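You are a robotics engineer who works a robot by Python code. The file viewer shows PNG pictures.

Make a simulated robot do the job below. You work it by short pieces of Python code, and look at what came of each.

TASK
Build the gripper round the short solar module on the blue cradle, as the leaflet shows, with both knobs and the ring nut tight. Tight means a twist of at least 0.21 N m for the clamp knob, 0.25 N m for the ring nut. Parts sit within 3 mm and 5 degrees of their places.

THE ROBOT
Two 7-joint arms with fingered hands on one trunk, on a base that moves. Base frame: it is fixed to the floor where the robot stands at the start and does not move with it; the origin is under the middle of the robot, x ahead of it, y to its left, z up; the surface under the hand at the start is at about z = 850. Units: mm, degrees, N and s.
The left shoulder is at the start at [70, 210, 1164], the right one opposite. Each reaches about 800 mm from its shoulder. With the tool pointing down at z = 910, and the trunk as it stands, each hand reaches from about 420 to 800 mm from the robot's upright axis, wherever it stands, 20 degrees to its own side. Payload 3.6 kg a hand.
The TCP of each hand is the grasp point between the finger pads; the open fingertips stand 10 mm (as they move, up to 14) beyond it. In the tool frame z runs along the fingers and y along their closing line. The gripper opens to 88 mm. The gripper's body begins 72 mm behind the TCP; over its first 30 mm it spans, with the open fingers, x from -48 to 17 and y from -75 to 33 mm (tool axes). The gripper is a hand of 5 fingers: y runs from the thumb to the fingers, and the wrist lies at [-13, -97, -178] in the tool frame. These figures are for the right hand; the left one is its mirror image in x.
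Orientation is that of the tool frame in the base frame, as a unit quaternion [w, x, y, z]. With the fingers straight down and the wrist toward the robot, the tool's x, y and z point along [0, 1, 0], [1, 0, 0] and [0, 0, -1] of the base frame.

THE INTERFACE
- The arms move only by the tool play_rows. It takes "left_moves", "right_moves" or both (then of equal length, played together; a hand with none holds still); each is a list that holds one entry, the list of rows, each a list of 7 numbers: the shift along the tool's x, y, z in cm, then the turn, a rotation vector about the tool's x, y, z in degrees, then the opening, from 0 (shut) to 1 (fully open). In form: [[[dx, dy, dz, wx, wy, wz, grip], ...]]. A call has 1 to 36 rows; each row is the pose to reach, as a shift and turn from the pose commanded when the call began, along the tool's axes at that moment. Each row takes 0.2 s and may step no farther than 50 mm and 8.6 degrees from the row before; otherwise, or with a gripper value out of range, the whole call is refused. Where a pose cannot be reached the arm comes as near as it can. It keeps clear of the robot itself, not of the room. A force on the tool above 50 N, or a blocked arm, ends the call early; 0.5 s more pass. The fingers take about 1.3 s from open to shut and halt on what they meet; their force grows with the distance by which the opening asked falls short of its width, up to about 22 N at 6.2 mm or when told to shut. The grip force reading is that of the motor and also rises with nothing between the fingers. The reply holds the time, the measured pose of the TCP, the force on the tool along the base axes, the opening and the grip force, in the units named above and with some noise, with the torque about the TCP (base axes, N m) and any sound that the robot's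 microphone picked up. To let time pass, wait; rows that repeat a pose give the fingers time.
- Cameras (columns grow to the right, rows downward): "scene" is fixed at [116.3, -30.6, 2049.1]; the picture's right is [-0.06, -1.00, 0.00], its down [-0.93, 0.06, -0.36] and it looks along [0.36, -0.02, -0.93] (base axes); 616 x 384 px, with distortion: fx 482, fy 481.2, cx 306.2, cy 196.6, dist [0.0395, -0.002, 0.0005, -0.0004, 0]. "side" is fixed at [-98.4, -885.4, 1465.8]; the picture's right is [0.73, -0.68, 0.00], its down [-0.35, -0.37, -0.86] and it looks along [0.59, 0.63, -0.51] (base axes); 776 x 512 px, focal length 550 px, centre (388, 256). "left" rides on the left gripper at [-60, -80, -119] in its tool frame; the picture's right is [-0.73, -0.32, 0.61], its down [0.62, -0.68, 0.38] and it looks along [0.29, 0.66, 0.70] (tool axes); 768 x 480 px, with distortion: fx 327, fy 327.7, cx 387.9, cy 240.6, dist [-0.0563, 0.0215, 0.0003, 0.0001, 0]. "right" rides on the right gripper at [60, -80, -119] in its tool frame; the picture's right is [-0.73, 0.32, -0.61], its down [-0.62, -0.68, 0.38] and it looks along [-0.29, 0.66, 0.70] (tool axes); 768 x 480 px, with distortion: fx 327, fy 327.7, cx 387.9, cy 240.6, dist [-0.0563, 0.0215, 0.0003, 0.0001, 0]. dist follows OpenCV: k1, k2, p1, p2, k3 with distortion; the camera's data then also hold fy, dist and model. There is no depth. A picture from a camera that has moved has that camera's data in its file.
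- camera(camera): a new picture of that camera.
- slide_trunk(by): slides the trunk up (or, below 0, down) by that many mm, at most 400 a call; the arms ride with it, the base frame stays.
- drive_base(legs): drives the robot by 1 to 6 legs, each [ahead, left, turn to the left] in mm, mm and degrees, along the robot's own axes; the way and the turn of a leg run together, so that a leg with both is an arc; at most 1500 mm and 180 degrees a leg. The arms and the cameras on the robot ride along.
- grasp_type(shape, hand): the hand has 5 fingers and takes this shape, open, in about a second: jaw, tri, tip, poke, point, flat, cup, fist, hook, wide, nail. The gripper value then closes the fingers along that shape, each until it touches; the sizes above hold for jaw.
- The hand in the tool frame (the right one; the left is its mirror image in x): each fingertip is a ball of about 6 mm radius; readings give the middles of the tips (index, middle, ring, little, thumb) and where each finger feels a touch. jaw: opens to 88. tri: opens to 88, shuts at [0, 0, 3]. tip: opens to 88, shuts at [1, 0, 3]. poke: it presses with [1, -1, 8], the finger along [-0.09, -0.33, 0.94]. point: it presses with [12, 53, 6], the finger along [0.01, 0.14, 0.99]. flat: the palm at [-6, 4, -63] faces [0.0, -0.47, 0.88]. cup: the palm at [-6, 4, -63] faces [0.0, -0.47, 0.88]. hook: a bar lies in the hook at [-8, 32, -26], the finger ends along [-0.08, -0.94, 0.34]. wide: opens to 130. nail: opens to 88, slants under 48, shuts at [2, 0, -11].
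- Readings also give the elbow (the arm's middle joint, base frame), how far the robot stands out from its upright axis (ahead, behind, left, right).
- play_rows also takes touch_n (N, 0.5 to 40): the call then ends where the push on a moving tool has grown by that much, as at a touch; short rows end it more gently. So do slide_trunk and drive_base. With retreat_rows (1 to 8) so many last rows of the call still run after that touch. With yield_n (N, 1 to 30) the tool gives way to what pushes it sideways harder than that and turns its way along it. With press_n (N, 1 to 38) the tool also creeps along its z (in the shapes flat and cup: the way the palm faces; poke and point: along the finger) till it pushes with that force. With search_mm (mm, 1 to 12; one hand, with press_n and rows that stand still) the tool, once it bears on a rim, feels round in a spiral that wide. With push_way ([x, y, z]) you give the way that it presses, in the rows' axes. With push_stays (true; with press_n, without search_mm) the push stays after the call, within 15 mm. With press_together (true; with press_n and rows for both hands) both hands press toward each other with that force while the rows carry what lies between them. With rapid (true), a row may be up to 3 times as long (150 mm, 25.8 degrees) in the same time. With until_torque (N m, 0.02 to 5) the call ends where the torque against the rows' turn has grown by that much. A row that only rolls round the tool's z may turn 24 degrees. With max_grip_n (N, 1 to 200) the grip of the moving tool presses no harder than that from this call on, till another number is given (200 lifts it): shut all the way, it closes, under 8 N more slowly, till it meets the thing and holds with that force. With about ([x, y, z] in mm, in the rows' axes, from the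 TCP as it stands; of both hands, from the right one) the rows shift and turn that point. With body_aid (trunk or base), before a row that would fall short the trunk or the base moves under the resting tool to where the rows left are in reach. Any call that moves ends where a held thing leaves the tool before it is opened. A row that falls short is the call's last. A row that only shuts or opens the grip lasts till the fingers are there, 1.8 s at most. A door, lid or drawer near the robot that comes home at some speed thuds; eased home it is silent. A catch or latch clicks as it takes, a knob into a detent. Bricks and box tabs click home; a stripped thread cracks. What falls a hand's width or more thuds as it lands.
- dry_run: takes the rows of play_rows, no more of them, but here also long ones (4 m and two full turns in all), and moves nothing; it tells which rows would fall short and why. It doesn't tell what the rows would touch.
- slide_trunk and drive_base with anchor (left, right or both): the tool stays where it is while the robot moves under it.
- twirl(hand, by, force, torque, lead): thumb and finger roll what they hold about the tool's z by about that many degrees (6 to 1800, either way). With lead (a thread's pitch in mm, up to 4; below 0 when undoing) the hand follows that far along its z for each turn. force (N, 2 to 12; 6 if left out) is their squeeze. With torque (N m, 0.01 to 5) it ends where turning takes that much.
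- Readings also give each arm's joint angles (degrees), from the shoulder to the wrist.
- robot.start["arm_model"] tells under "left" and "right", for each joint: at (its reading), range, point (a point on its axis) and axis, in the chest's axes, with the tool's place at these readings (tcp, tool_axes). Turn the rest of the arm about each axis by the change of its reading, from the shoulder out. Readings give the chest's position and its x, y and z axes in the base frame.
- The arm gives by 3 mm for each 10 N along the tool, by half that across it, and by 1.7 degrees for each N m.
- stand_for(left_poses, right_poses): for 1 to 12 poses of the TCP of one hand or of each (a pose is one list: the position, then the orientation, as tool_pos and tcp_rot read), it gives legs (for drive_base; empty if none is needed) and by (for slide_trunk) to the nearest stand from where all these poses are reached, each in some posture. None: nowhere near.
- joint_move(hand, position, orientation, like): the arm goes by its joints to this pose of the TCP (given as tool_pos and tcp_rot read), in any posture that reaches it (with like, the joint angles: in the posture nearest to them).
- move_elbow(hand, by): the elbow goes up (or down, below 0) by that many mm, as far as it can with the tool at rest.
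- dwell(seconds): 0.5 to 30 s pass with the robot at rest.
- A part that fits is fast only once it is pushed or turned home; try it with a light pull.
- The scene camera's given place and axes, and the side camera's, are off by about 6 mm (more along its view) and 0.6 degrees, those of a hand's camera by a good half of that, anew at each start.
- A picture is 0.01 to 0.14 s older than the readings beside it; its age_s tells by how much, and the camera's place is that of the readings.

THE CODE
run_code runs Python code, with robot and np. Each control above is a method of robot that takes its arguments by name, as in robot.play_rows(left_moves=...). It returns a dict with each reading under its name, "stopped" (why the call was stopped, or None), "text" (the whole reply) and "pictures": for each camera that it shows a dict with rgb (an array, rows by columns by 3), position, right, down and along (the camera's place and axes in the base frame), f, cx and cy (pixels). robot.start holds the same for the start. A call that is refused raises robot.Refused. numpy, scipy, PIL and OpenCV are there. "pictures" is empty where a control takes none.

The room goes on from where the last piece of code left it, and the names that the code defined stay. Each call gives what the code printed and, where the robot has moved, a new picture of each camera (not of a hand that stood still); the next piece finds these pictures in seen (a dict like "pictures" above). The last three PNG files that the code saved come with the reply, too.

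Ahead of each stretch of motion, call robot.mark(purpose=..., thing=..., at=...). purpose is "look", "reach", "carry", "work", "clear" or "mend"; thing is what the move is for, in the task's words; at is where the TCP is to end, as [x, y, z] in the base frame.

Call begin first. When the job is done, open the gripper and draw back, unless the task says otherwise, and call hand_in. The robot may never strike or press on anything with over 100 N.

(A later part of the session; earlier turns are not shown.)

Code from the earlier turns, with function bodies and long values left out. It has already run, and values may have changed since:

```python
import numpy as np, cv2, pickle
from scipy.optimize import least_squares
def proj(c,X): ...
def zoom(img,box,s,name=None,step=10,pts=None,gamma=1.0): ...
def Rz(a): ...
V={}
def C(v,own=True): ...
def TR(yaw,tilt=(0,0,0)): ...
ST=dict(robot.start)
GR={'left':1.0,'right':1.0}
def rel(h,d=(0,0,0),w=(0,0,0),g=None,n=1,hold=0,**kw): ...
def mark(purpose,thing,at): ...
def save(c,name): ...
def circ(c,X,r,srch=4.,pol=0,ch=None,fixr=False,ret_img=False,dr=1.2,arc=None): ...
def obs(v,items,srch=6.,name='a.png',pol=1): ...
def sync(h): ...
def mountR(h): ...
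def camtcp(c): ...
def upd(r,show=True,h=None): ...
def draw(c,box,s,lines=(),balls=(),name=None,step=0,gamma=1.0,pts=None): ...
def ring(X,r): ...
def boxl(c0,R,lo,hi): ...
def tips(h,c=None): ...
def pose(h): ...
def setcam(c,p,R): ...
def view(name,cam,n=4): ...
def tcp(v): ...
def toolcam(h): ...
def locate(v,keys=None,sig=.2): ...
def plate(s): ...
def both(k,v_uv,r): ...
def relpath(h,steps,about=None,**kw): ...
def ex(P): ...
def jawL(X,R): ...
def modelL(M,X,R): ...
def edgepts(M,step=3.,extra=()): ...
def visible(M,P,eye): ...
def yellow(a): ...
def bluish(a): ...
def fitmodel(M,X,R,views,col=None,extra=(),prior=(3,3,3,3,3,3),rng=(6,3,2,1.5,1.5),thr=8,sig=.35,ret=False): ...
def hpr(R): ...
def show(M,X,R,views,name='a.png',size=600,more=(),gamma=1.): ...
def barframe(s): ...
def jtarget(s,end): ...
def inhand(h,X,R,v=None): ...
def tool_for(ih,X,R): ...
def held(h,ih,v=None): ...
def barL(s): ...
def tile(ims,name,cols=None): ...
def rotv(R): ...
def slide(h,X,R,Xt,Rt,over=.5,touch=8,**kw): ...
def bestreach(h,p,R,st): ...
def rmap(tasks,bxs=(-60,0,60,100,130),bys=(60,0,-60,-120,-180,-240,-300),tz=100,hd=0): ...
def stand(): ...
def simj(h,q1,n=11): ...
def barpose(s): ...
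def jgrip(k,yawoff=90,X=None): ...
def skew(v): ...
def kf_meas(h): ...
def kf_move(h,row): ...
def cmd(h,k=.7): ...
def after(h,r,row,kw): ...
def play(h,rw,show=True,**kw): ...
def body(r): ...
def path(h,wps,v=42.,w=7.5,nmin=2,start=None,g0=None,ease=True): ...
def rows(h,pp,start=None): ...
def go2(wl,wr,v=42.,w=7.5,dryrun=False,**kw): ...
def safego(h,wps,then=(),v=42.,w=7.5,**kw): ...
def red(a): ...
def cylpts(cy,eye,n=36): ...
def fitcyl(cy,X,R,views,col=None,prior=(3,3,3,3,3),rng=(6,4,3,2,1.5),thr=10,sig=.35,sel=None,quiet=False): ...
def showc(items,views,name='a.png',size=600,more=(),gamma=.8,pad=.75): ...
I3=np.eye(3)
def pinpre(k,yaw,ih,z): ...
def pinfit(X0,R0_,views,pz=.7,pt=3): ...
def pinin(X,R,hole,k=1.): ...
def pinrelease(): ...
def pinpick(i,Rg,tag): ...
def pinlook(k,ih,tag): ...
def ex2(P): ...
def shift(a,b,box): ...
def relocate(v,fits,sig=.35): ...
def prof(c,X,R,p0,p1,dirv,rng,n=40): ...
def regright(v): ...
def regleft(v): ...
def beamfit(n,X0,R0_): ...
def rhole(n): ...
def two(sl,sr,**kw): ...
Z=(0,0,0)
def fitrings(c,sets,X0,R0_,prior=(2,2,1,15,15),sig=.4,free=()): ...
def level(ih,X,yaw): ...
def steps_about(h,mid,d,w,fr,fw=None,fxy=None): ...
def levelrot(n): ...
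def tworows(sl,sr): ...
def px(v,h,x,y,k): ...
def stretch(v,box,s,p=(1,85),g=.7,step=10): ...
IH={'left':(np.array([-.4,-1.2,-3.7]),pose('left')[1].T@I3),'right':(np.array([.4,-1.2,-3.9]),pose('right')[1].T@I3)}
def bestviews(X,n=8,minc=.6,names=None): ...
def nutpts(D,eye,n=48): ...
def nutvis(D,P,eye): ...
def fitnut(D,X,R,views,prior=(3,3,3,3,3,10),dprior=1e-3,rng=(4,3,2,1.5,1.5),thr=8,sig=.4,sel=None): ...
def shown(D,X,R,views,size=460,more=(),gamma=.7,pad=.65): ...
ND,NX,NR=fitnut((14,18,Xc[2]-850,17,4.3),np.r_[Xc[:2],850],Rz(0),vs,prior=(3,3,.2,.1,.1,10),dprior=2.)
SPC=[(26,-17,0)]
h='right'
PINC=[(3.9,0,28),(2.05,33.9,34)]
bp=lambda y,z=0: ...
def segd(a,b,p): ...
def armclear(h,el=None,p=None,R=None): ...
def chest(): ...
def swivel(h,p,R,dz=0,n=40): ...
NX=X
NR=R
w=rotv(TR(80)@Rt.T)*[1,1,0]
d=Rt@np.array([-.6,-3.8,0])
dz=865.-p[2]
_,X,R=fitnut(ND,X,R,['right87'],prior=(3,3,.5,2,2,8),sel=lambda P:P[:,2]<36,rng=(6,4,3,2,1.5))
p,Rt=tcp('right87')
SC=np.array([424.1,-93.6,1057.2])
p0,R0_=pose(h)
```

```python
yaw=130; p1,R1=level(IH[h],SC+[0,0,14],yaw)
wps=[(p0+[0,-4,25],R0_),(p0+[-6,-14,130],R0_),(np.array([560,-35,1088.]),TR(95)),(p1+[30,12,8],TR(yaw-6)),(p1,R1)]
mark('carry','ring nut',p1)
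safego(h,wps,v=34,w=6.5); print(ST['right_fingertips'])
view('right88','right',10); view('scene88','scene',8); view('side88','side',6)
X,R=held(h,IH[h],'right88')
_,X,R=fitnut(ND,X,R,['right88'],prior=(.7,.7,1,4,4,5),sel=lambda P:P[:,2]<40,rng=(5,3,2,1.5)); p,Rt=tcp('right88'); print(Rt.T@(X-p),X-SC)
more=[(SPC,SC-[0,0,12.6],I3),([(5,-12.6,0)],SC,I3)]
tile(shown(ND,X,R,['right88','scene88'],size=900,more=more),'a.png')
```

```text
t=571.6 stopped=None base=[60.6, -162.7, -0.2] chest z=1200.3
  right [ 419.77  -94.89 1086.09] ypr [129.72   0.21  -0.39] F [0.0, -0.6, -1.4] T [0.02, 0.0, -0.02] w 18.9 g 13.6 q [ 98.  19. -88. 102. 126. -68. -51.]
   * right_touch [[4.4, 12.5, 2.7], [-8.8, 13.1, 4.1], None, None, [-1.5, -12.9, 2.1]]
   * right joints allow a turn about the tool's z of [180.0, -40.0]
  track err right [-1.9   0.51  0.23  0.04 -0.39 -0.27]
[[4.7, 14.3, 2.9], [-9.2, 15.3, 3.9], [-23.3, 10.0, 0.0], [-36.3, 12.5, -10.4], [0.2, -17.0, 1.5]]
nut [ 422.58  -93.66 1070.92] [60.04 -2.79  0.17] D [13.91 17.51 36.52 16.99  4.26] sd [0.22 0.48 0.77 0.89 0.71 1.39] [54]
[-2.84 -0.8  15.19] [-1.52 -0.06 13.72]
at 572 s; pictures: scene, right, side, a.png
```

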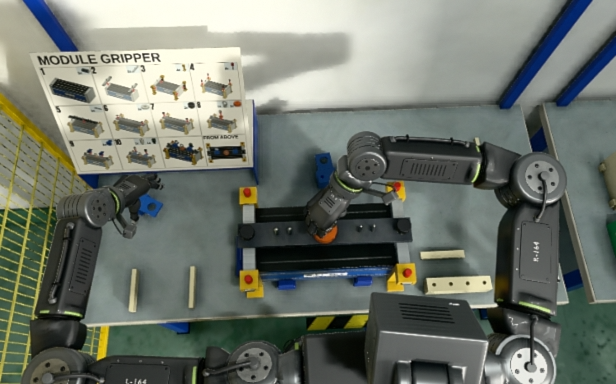

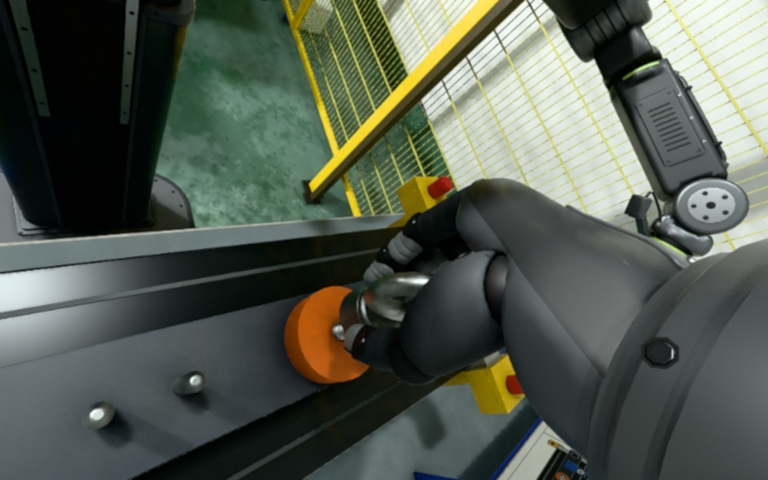

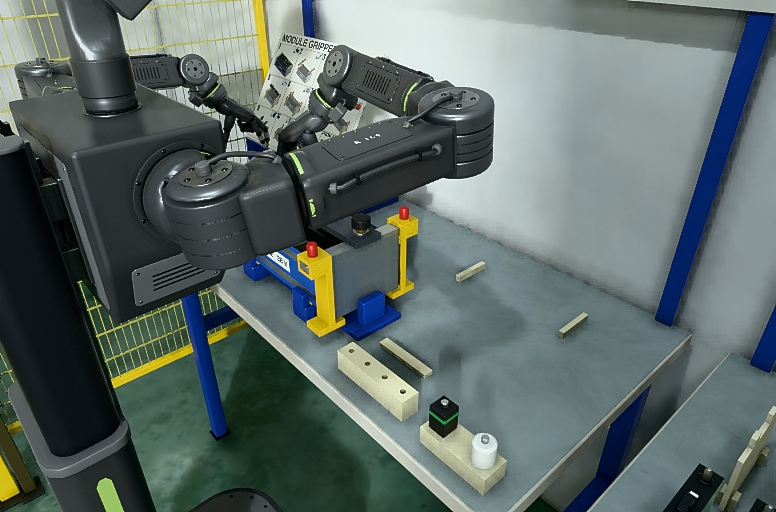

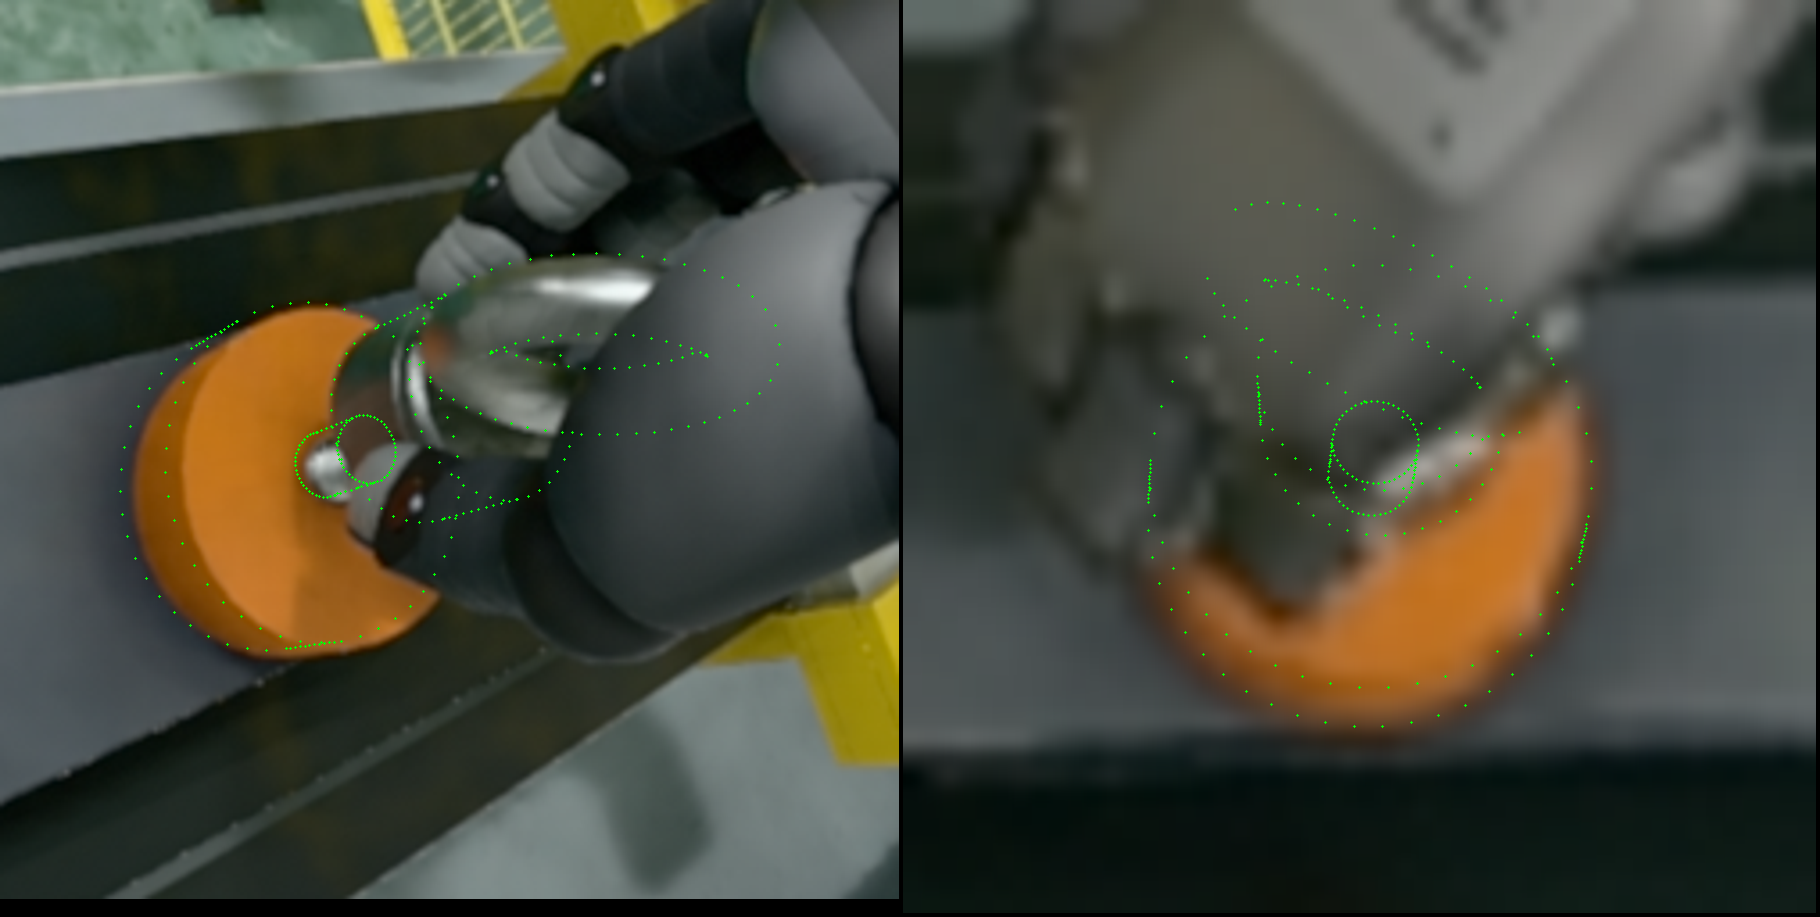

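```python
def assembly(v,pins=(-76,-104),spacer=True,rs=26.1,prior=1.2):
    "shift of the beam as seen in view v, from the spacer's rim and the pin tips"
    c=C(v); Xs,_=fitcyl([(rs,-17,0)],SC-[0,0,12.6],I3,[v],col=lambda a:(a[...,0]>1.35*a[...,2]+15),prior=(4,4,.02,.02,.02),rng=(6,4,2,1.5)) if spacer else (None,None)
    ob=[(SC-[0,0,12.6],proj(c,Xs)[0],.3)] if spacer else []
    for y in pins:
        o=circ(c,bp(y,34),2.1,2.5,-1,fixr=True,dr=.8); ob.append((bp(y,34),o[3],.3)); print(y,o[0]-bp(y,34),o[2])
    o=least_squares(lambda d:np.concatenate([(proj(c,P+d)[0]-u)/s_ for P,u,s_ in ob]+[d/[3,3,prior]]),np.zeros(3)); print('shift',o.x,'res',o.fun[:-3]*.3,'sd',np.sqrt(np.diag(np.linalg.inv(o.jac.T@o.jac))))
    return o.x
dA=assembly('right88')
print('nut bottom - stud top',X-SC-dA,'normal',R[:,2])
more=[(SPC,SC+dA-[0,0,12.6],I3),([(5,-12.6,0)],SC+dA,I3)]
tile(shown(ND,X,R,['right88'],size=800,more=more)+showc([(PINC,bp(-76)+dA,I3)],['right88'],None,size=500)+showc([(PINC,bp(-104)+dA,I3)],['right88'],None,size=500),'a.png')
```

```text
cyl [ 425.89  -91.6  1044.6 ] tilt [-0. -0.] sd [0.07 0.13 0.02 0.02 0.02] [(64, 0.24)]
-76 [0.85 1.08 0.  ] 0.33260824217857904
-104 [0.84 0.87 0.  ] 0.4372513966099258
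shift [0.98 0.9  1.48] res [-0.69 -1.26  0.33  0.27  0.09  0.47] sd [0.06 0.06 0.29]
nut bottom - stud top [-2.5  -0.97 12.24] normal [0.   0.05 1.  ]
at 572 s; pictures: a.png
```

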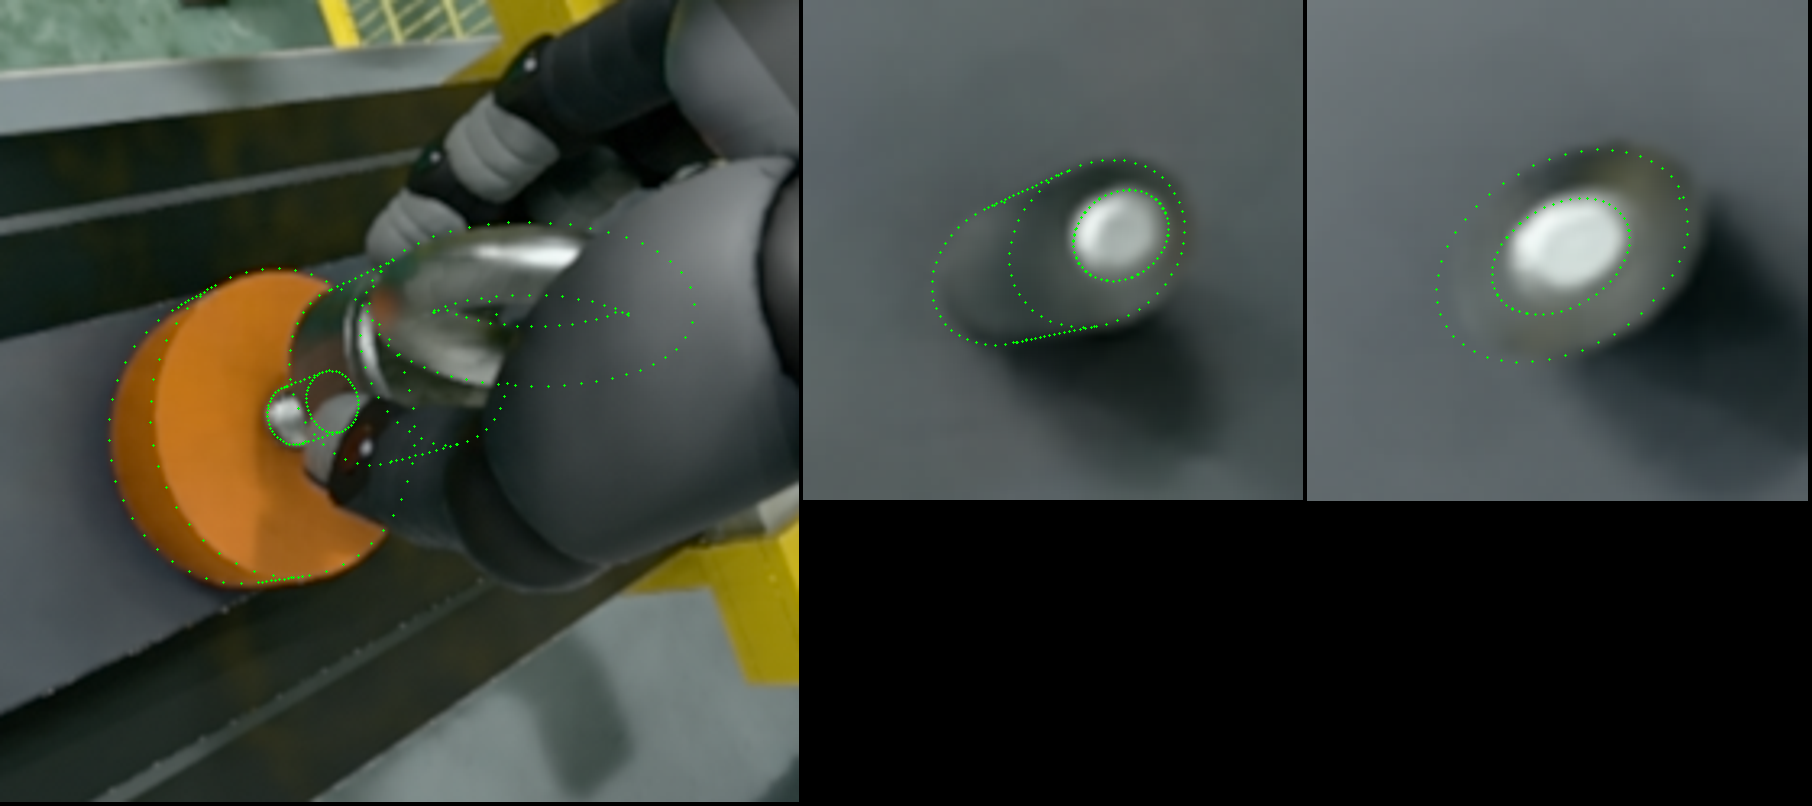

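```python
IH[h]=inhand(h,X,R,'right88'); off=(SC+dA-X)[:2]; w=levelrot(R[:,2])*.8
S=steps_about(h,X,np.r_[off,-9.5],w,[.25,.6,.88,1.],[.5,1,1,1],[.5,1,1,1])
mark('carry','ring nut',pose(h)[0]+S[-1][0]-[0,0,9])
relpath(h,S,touch_n=4)
view('right89','right',8); dA=assembly('right89'); X,R=held(h,IH[h],'right89'); print('nut bottom - stud top',X-SC-dA,'normal',R[:,2])
more=[(SPC,SC+dA-[0,0,12.6],I3),([(5,-12.6,0)],SC+dA,I3)]
tile(shown(ND,X,R,['right89'],size=800,more=more),'a.png')
```

```text
t=572.8 stopped=None base=[60.6, -162.7, -0.2] chest z=1200.3
  right [ 422.07  -94.21 1077.11] ypr [129.66  -1.51  -1.54] F [-0.2, -0.1, -1.8] T [0.01, 0.0, -0.04] w 18.3 g 13.7 q [ 96.  20. -88. 103. 125. -66. -53.]
   * right_touch [[4.4, 12.1, 2.4], [-8.1, 13.0, 3.3], None, None, [-0.8, -13.1, 1.8]]
   * right joints allow a turn about the tool's z of [180.0, -40.0]
  track err right [-1.08  0.47  1.14 -0.14  0.09 -0.23]
cyl [ 424.83  -91.88 1044.6 ] tilt [-0. -0.] sd [0.07 0.14 0.02 0.02 0.02] [(64, 0.27)]
-76 [-0.21  0.69  0.  ] 0.3933063436202178
-104 [-0.26  0.52  0.  ] 0.45524882337336275
shift [-0.08  0.5   1.44] res [-0.79 -1.33  0.45  0.18  0.03  0.56] sd [0.06 0.05 0.26]
nut bottom - stud top [0.8  0.65 3.35] normal [0.01 0.01 1.  ]
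at 573 s; pictures: scene, right, side, a.png
```

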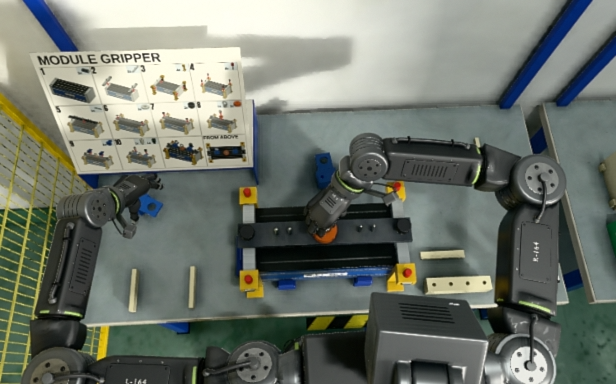

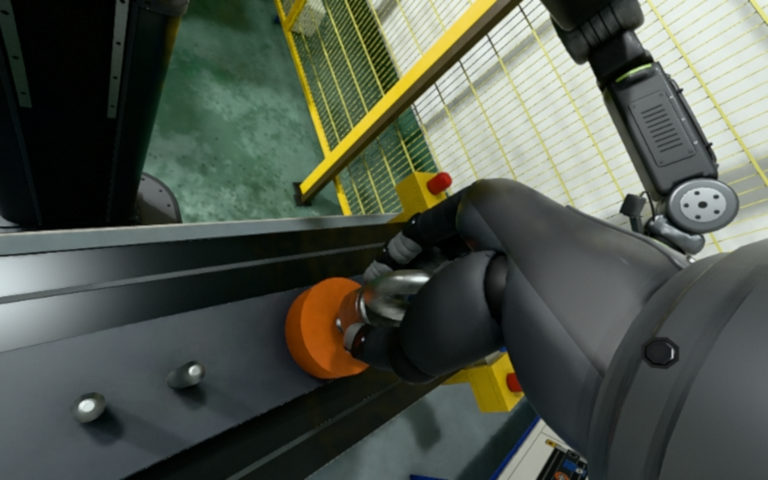

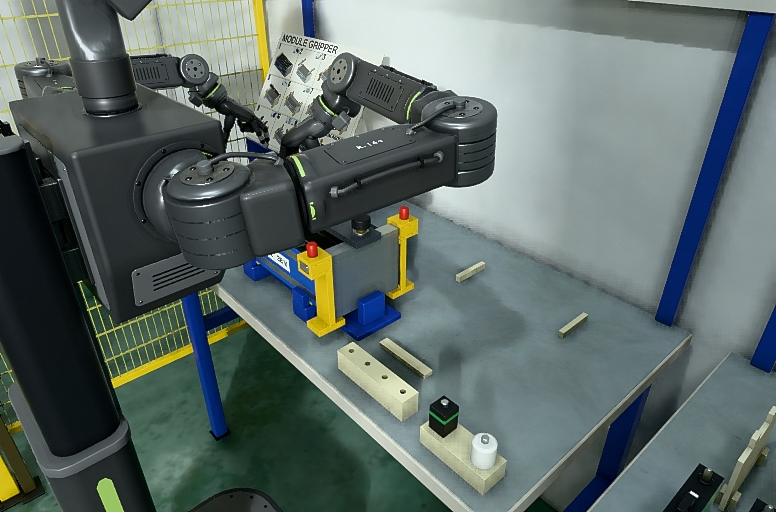

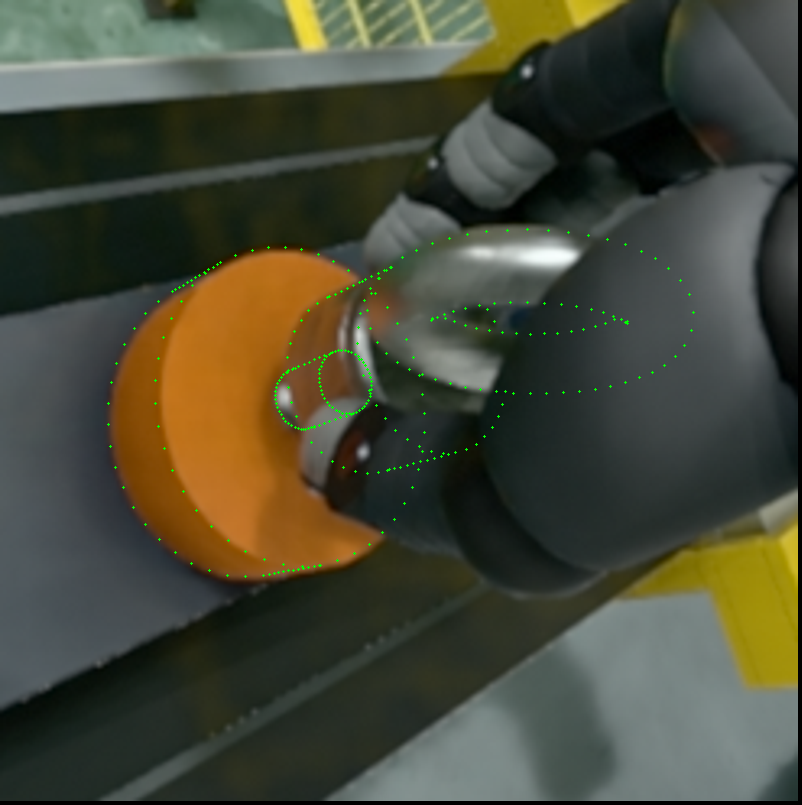

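```python
r=relpath(h,[((-.6,-.3,-z),Z) for z in(1,2.5,4,5.5,7,8.5,10,11.5,13,14.5)],touch_n=3.5)
view('right90','right',8); dA=assembly('right90'); X,R=held(h,IH[h],'right90')
_,X,R=fitnut(ND,X,R,['right90'],prior=(.7,.7,.5,3,3,3),sel=lambda P:P[:,2]<40,rng=(3,2,1.5)); print('nut bottom - stud top',X-SC-dA,'normal',R[:,2])
more=[(SPC,SC+dA-[0,0,12.6],I3),([(5,-12.6,0)],SC+dA,I3)]
tile(shown(ND,X,R,['right90'],size=800,more=more),'a.png')
```

```text
t=575.4 stopped=stopped in row 10 (right hand): the force on the tool changed by as much as was asked; the commanded pose now lies on the row's line, as far along as the tool got base=[60.6, -162.7, -0.2] chest z=1200.2
  right [ 422.46  -93.82 1066.8 ] ypr [129.65  -1.4   -1.57] F [-0.6, -0.1, -0.5] T [-0.05, 0.0, 0.01] w 18.6 g 13.4 q [ 95.  20. -88. 103. 124. -66. -53.]
   * right_touch [[3.4, 12.2, 2.3], [-8.9, 12.3, 2.3], None, None, [-0.1, -12.5, 1.7]]
   * right joints allow a turn about the tool's z of [180.0, -50.0]
   * stopped in row 10 (right hand) the force on the tool changed by as much as was asked; the commanded pose now lies on the row's line, as far along as the tool got
cyl [ 425.82  -91.   1044.6 ] tilt [-0.  0.] sd [0.07 0.13 0.02 0.02 0.02] [(59, 0.16)]
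-76 [0.83 1.78 0.  ] 0.39360685414715924
-104 [0.77 1.56 0.  ] 0.4399136649484767
shift [0.94 1.55 1.22] res [-0.68 -1.37  0.28  0.19  0.1   0.54] sd [0.06 0.05 0.24]
nut [ 425.32  -92.05 1051.74] [59.16 -0.8  -0.43] D [13.91 17.51 36.52 16.99  4.26] sd [0.28 0.41 0.45 0.91 0.84 1.39] [56]
nut bottom - stud top [ 0.28 -0.01 -6.67] normal [-0.01  0.01  1.  ]
at 575 s; pictures: scene, right, side, a.png
```

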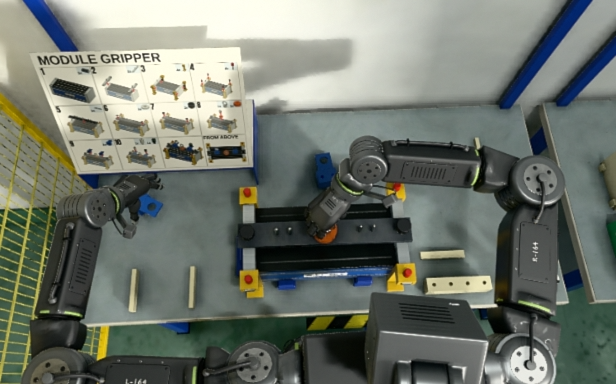

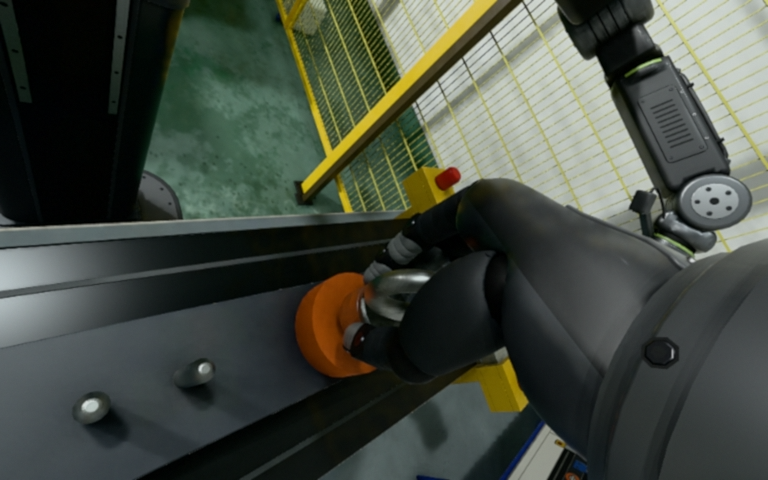

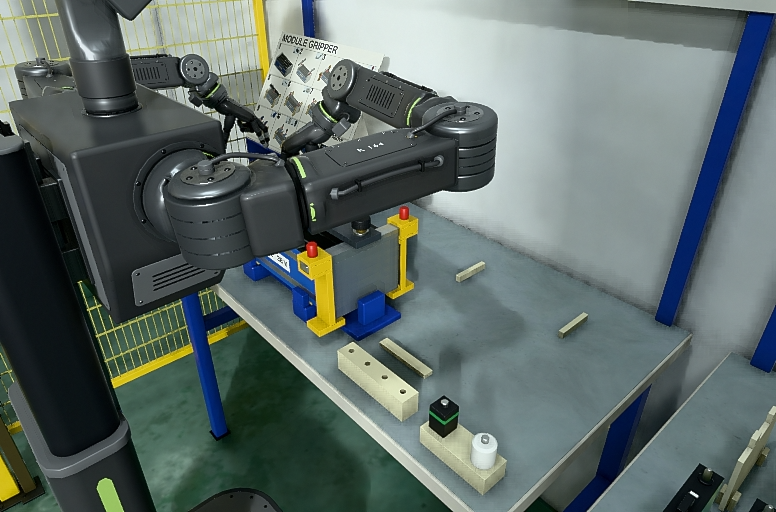

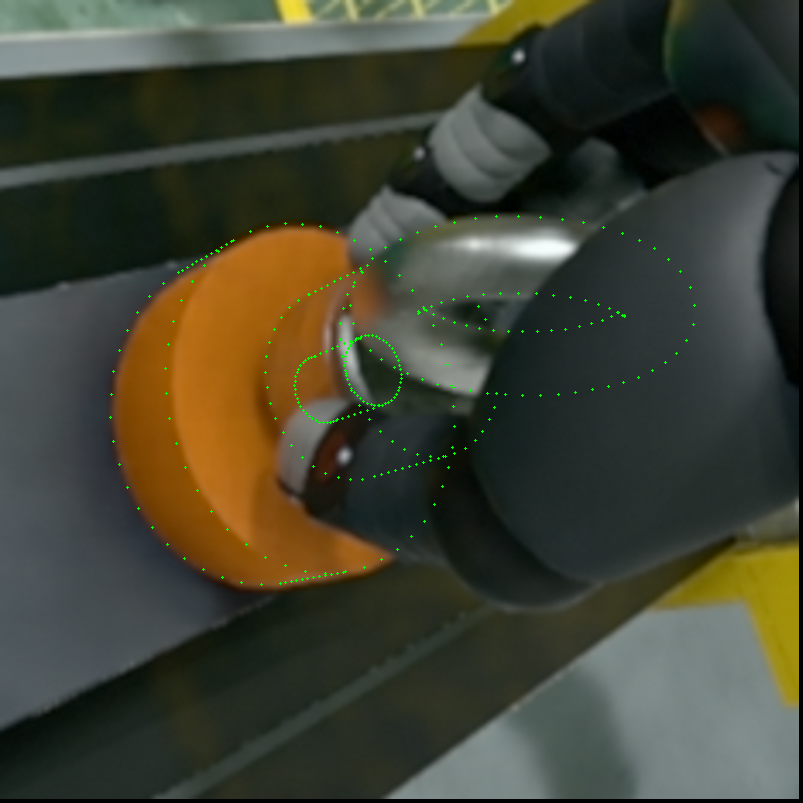

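```python
IH[h]=inhand(h,X,R,'right90'); ax=X.copy()
angs=np.r_[3,8,np.arange(16,121,8),126,130]
mark('work','ring nut',pose(h)[0])
r=relpath(h,[((0,0,0),(0,0,-a)) for a in angs],about=ax,press_n=2.5,until_torque=.25); armclear(h)
view('right91','right',8); dA=assembly('right91',pins=(76,104)); X,R=held(h,IH[h],'right91')
_,X,R=fitnut(ND,X,R,['right91'],prior=(.7,.7,.5,3,3,6),sel=lambda P:P[:,2]<40,rng=(4,3,2,1.5)); print('nut bottom - stud top',X-SC-dA,'normal',R[:,2])
more=[(SPC,SC+dA-[0,0,12.6],I3),([(5,-12.6,0)],SC+dA,I3)]
tile(shown(ND,X,R,['right91'],size=800,more=more),'a.png')
```

```text
t=579.6 stopped=None base=[60.6, -162.7, -0.2] chest z=1200.7
  right [ 424.61  -88.44 1065.87] ypr [-0.48 -1.34 -1.34] F [-2.3, 3.1, 1.9] T [0.0, 0.01, 0.03] w 17.9 g 13.6 q [ 123.    2. -104.  123.   78.  -82.  122.]
   * right_touch [[4.1, 11.2, 2.6], [-8.9, 11.6, 3.4], None, None, [0.2, -13.1, 1.6]]
   * right joints allow a turn about the tool's z of [40.0, -170.0]
elbow [ 388.5 -357.9 1363.5] wrist [ 323.4   -96.44 1241.81] axis distance [('stud', 210), ('pinR1', 218), ('pinL1', 222)]
cyl [ 424.83  -91.22 1044.6 ] tilt [-0.  0.] sd [0.11 0.12 0.02 0.02 0.02] [(51, 0.2)]
76 [0.09 1.47 0.  ] 0.06505338901462922
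104 [0.25 1.27 0.  ] 0.07011935395931253
shift [ 1.28  1.68 -1.49] res [-0.24  0.49  0.08 -0.44  0.14  0.04] sd [0.17 0.07 0.25]
nut [ 423.79  -91.79 1050.84] [-65.49  -0.34   1.47] D [13.91 17.51 36.52 16.99  4.26] sd [0.41 0.31 0.46 0.66 1.03 0.95] [58]
nut bottom - stud top [-1.59  0.13 -4.87] normal [0.03 0.01 1.  ]
at 580 s; pictures: scene, right, side, a.png
```

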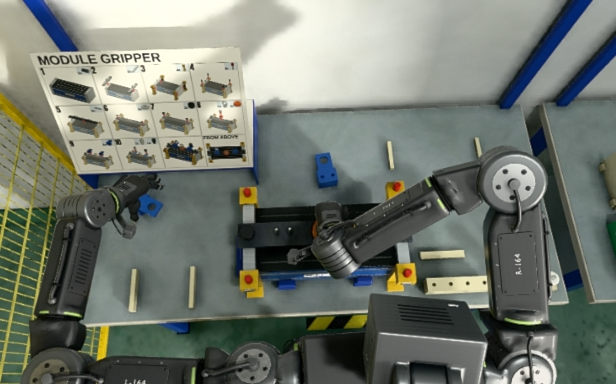

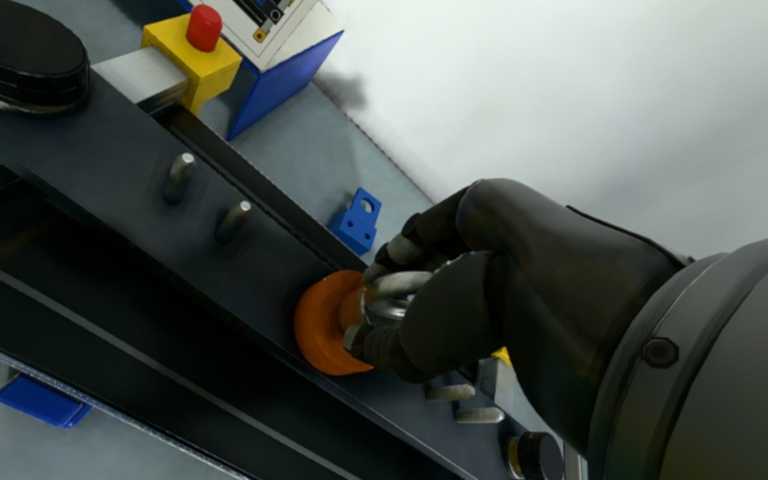

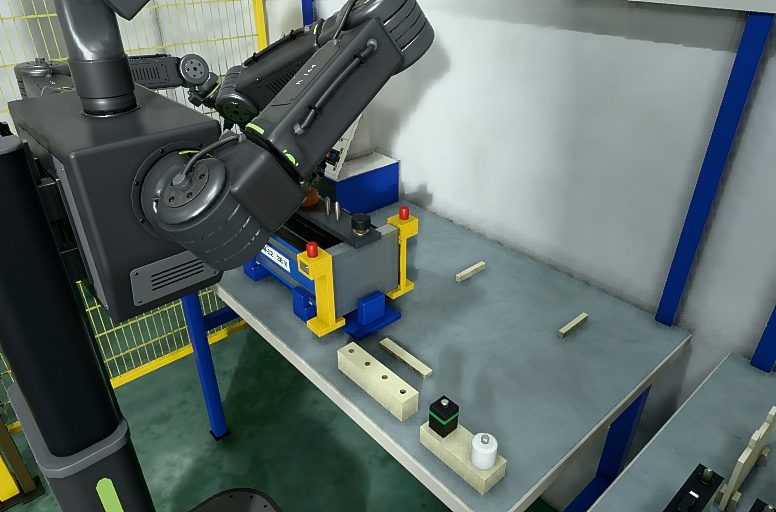

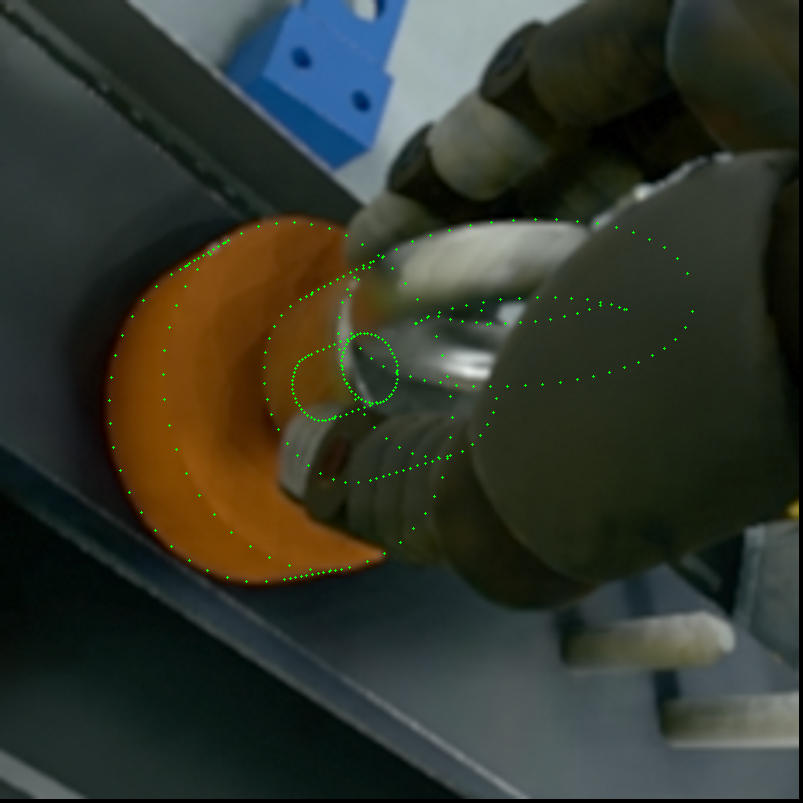

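```python
NZ=1050.5; NH=-65.5
mark('clear','ring nut',pose(h)[0])
rel(h,d=(-.4,.5,.3),g=.8)
p0,R0_=pose(h); Rc=TR(55); pc=np.r_[SC[:2],NZ+36.5+2+1.5]+Rc@np.array([0,6,0])
mark('reach','ring nut',pc)
safego(h,[(p0+[0,0,18],R0_,.8),(np.r_[p0[:2],pc[2]],TR(20),.8),(pc,Rc,.8)],v=25,w=8); print(ST['right_fingertips'])
view('right92','right',8); dA=assembly('right92',pins=(76,104))
_,X,R=fitnut(ND,np.r_[SC[:2],NZ]+dA,Rz(NH),['right92'],prior=(.5,.5,1.5,1,1,6),rng=(5,3,2,1.5)); print('nut bottom - stud top',X-SC-dA,'normal',R[:,2])
more=[(SPC,SC+dA-[0,0,12.6],I3)]
tile(shown(ND,X,R,['right92'],size=800,more=more),'a.png')
```

```text
t=581.6 stopped=None base=[60.6, -162.7, -0.2] chest z=1199.3
  right [ 424.19  -89.59 1065.81] ypr [-0.33 -1.32 -1.39] F [0.9, 0.6, 0.6] T [0.0, 0.03, 0.02] w 72.3 g 0.0 q [ 125.    2. -105.  123.   79.  -80.  122.]
   * right joints allow a turn about the tool's z of [40.0, -170.0]
  track err right [-0.37 -1.18  0.23 -0.05  0.02  0.16]
t=584.3 stopped=None base=[60.6, -162.7, -0.2] chest z=1202.0
  right [ 428.48  -88.54 1090.16] ypr [55.06  0.06 -0.14] F [-0.4, -0.3, -0.1] T [0.02, 0.0, -0.01] w 72.3 g 0.0 q [ 123.   20. -106.  125.   81.  -46.   59.]
   * right joints allow a turn about the tool's z of [100.0, -110.0]
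  track err right [ 0.88 -0.02 -0.31 -0.13 -0.08  0.08]
[[5.4, 40.9, 4.6], [-9.9, 40.4, 2.7], [-23.1, 41.0, 1.2], [-36.4, 41.5, -12.2], [0.2, -41.6, 2.9]]
cyl [ 425.29  -91.96 1044.6 ] tilt [-0.  0.] sd [0.12 0.09 0.02 0.02 0.02] [(63, 0.3)]
76 [0.48 0.68 0.  ] 0.16539802243525933
104 [0.69 0.7  0.  ] 0.22775131357276993
shift [ 1.6   1.79 -1.31] res [-0.49  0.11  0.42 -0.22  0.14  0.1 ] sd [0.22 0.2  0.36]
nut [ 425.74  -91.88 1050.22] [-67.83   0.79  -0.52] D [13.91 17.51 36.52 16.99  4.26] sd [0.28 0.2  0.47 0.33 0.32 0.6 ] [130]
nut bottom - stud top [ 0.04 -0.07 -5.67] normal [-0.01 -0.01  1.  ]
at 584 s; pictures: scene, right, side, a.png
```

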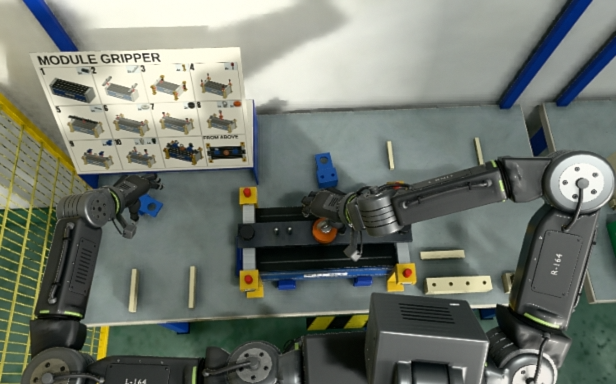

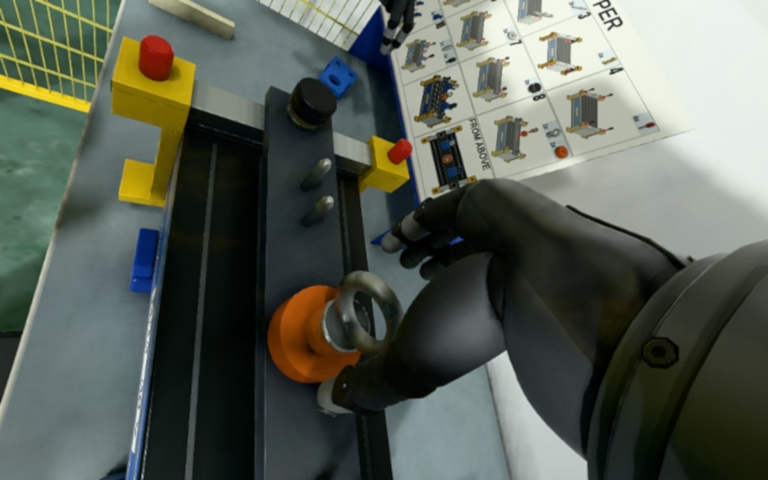

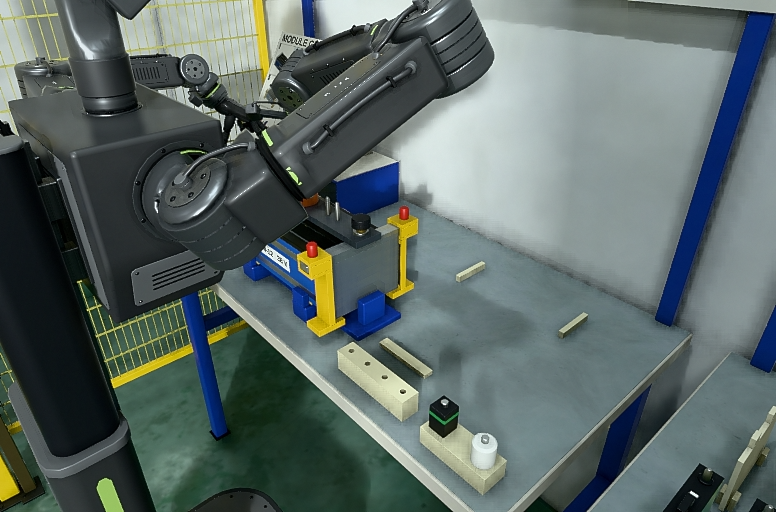

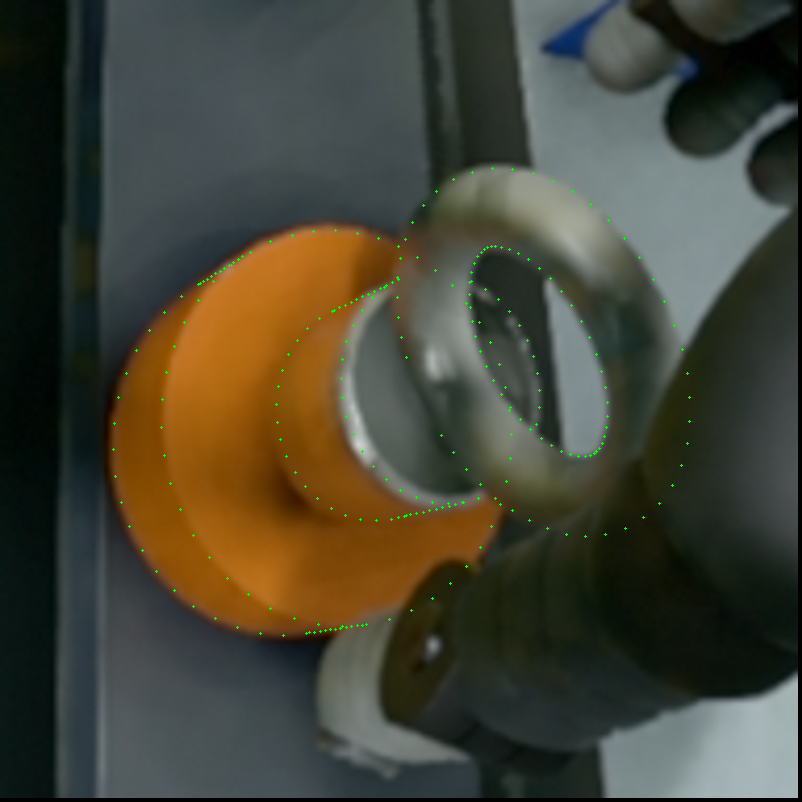

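```python
def crank(axis,turns,rho=19.5,dz0=0.,pitch=1.5,spiral=True,step=30.,**kw):
    th=tips('right')[4]; v=(th-axis)[:2]; r0=np.linalg.norm(v); a0=np.degrees(np.arctan2(v[1],v[0])); S=[]
    seq=[(a0-10,(r0*2+rho)/3),(a0-25,(r0+rho*2)/3),(a0-45,rho)] if spiral else []
    a=seq[-1][0] if seq else a0; a1=a
    while a>a1-turns*360+1e-6: a-=step; seq.append((a,rho))
    for a,r_ in seq:
        S.append((np.r_[axis[:2]+r_*np.array([np.cos(np.radians(a)),np.sin(np.radians(a))])-th[:2],dz0-pitch*max(0,a1-a)/360],Z))
    print('start',r0,a0,'end',a,len(S))
    rw=[[float(x) for x in np.r_[pose('right')[1].T@s_[0]/10,0,0,0,GR['right']]] for s_ in S]
    t=robot.dry_run(right_moves=[rw])['text']; assert 'every row is in reach' in t,t
    mark('work','ring nut',pose('right')[0]+S[-1][0])
    return relpath('right',S,**kw)
AX=X.copy()
r=crank(AX,1.5,dz0=1.5,touch_n=6)
def nutlook(n,hd0):
    view(n,'right',8); dA=assembly(n,pins=(76,104)); best=None
    th=tips('right')[4]; v=(th-SC-dA)[:2]; a=np.degrees(np.arctan2(v[1],v[0])); print('thumb',np.linalg.norm(v),a)
    _,X,R=fitnut(ND,np.r_[SC[:2],NZ]+dA*[1,1,0],Rz(a-hd0),[n],prior=(.5,.5,2,.7,.7,15),rng=(7,5,3,2,1.5)); print('nut bottom - stud top',X-SC-dA)
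    tile(shown(ND,X,R,[n],size=800,more=[(SPC,SC+dA-[0,0,12.6],I3)]),'a.png'); return dA,X,R
NZ=1048.2; dA,X,R=nutlook('right93',33)
```

```text
start 37.2921172363634 -124.72152206459847 end -709.7215220645985 21
t=593.3 stopped=None base=[60.6, -162.7, -0.2] chest z=1200.3
  right [ 469.27  -53.81 1090.67] ypr [55.02 -0.07 -0.23] F [2.7, 1.1, -0.3] T [0.01, -0.02, 0.01] w 70.9 g 0.0 q [ 120.   14. -106.  113.   84.  -45.   52.]
   * right_touch [None, None, None, None, [-1.2, -48.5, 2.3]]
   * right joints allow a turn about the tool's z of [90.0, -100.0]
  track err right [ 0.5   0.61  1.05 -0.03 -0.19  0.01]
cyl [ 425.58  -91.41 1044.6 ] tilt [-0. -0.] sd [0.06 0.06 0.02 0.02 0.02] [(65, 0.15)]
76 [0.84 1.37 0.  ] 0.1420483884544909
104 [1.03 1.44 0.  ] 0.20948619449216577
shift [ 1.58  2.14 -1.3 ] res [-0.66  0.08  0.59 -0.29  0.17  0.22] sd [0.12 0.11 0.29]
thumb 22.526930475429765 5.8776498884342
nut [ 426.25  -91.74 1047.09] [-24.96   0.4   -0.31] D [13.91 17.51 36.52 16.99  4.26] sd [0.22 0.11 0.57 0.29 0.54 0.42] [101]
nut bottom - stud top [ 0.57 -0.28 -8.82]
at 594 s; pictures: scene, right, side, a.png
```

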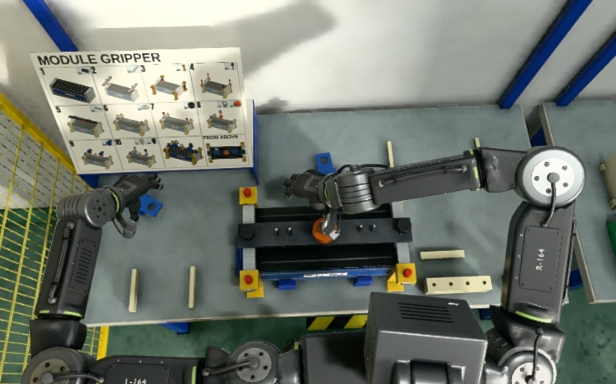

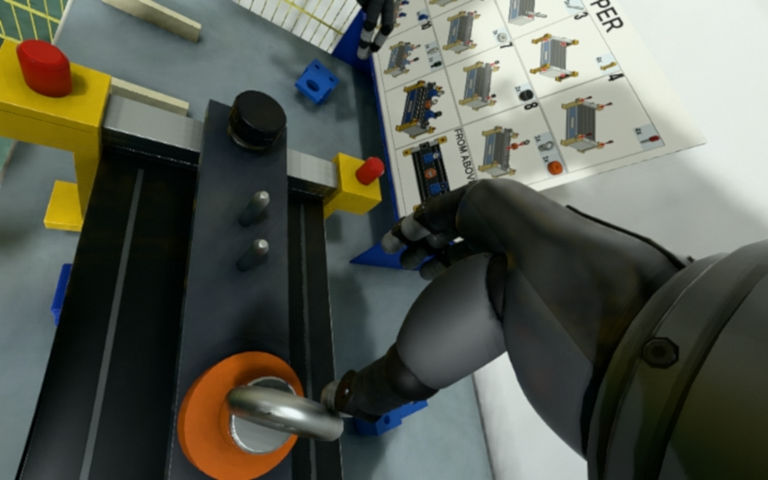

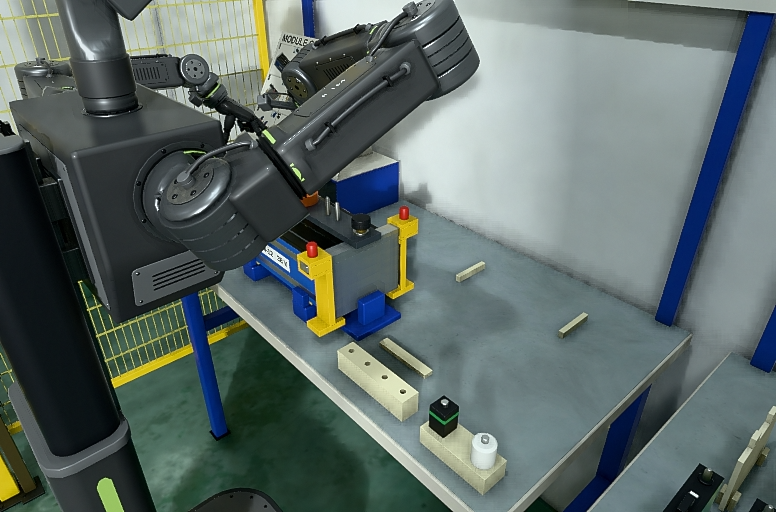

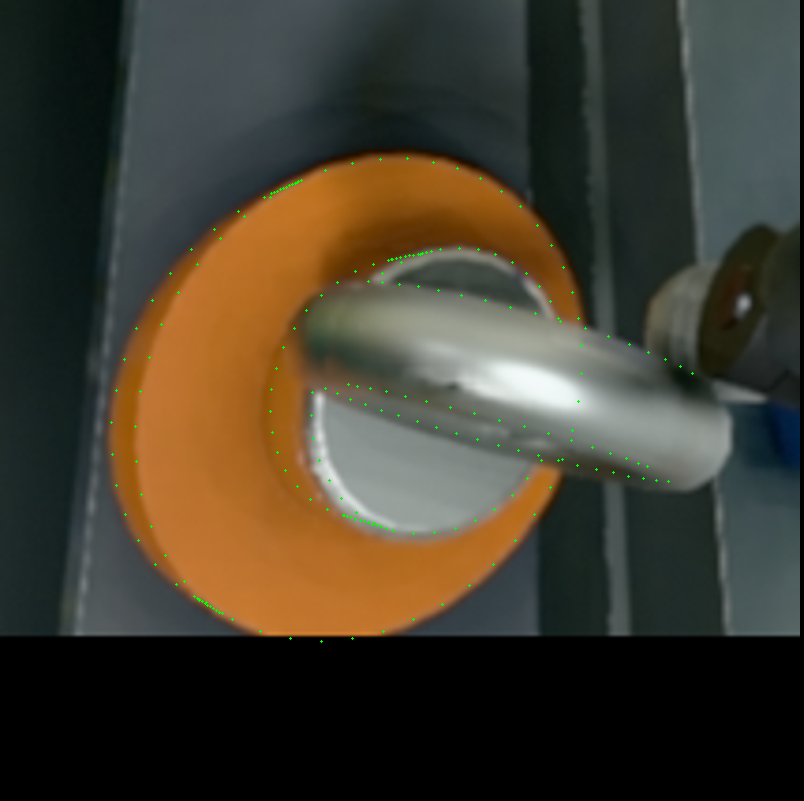

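```python
def crank2(axis,steps,rho=19.,pitch=1.6,dz0=0,**kw):
    th=tips('right')[4]; v=(th-axis)[:2]; r0=np.linalg.norm(v); a0=np.degrees(np.arctan2(v[1],v[0])); S=[]
    for i,da in enumerate(np.cumsum(steps)):
        a=a0-da; f=min(1,(i+1)/3); r_=r0+(rho-r0)*f
        S.append((np.r_[axis[:2]+r_*np.array([np.cos(np.radians(a)),np.sin(np.radians(a))])-th[:2],dz0*f-pitch*da/360],Z))
    print('start',r0,a0,'end',a,len(S))
    mark('work','ring nut',pose('right')[0]+S[-1][0])
    return relpath('right',S,**kw)
AX=np.array([426.2,-91.9,1047.])+[.7,.2,0]
r=crank2(AX,[20]+[30]*11+[20,15]+[10]*22,dz0=-1.5,touch_n=7)
NZ=1045.5; dA,X,R=nutlook('right94',33)
```

```text
start 21.343178278821988 6.865505559890491 end -598.1344944401095 36
t=603.7 stopped=None base=[60.6, -162.7, -0.2] chest z=1199.5
  right [ 435.74  -40.8  1086.16] ypr [54.83  0.1  -0.16] F [-2.0, -0.3, 0.5] T [0.01, 0.03, -0.05] w 70.3 g 0.0 q [ 121.   12. -105.  117.   81.  -46.   60.]
   * right_touch [None, None, None, None, [-3.9, -38.1, 3.0]]
   * right joints allow a turn about the tool's z of [80.0, -110.0]
  track err right [-1.23 -0.15  0.31 -0.12  0.02 -0.18]
cyl [ 425.16  -91.4  1044.6 ] tilt [-0.  0.] sd [0.11 0.09 0.02 0.02 0.02] [(43, 0.32)]
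76 [0.29 1.29 0.  ] 0.16969955428326658
104 [0.54 1.25 0.  ] 0.1737484117700365
shift [ 1.51  2.01 -1.5 ] res [-0.59  0.11  0.54 -0.26  0.14  0.15] sd [0.18 0.1  0.3 ]
thumb 22.868732532056715 128.69735907958352
nut [ 425.01  -92.07 1046.82] [100.9   -0.47  -0.38] D [13.91 17.51 36.52 16.99  4.26] sd [0.29 0.21 0.52 0.4  0.31 0.68] [113]
nut bottom - stud top [-0.6  -0.48 -8.87]
at 604 s; pictures: scene, right, side, a.png
```

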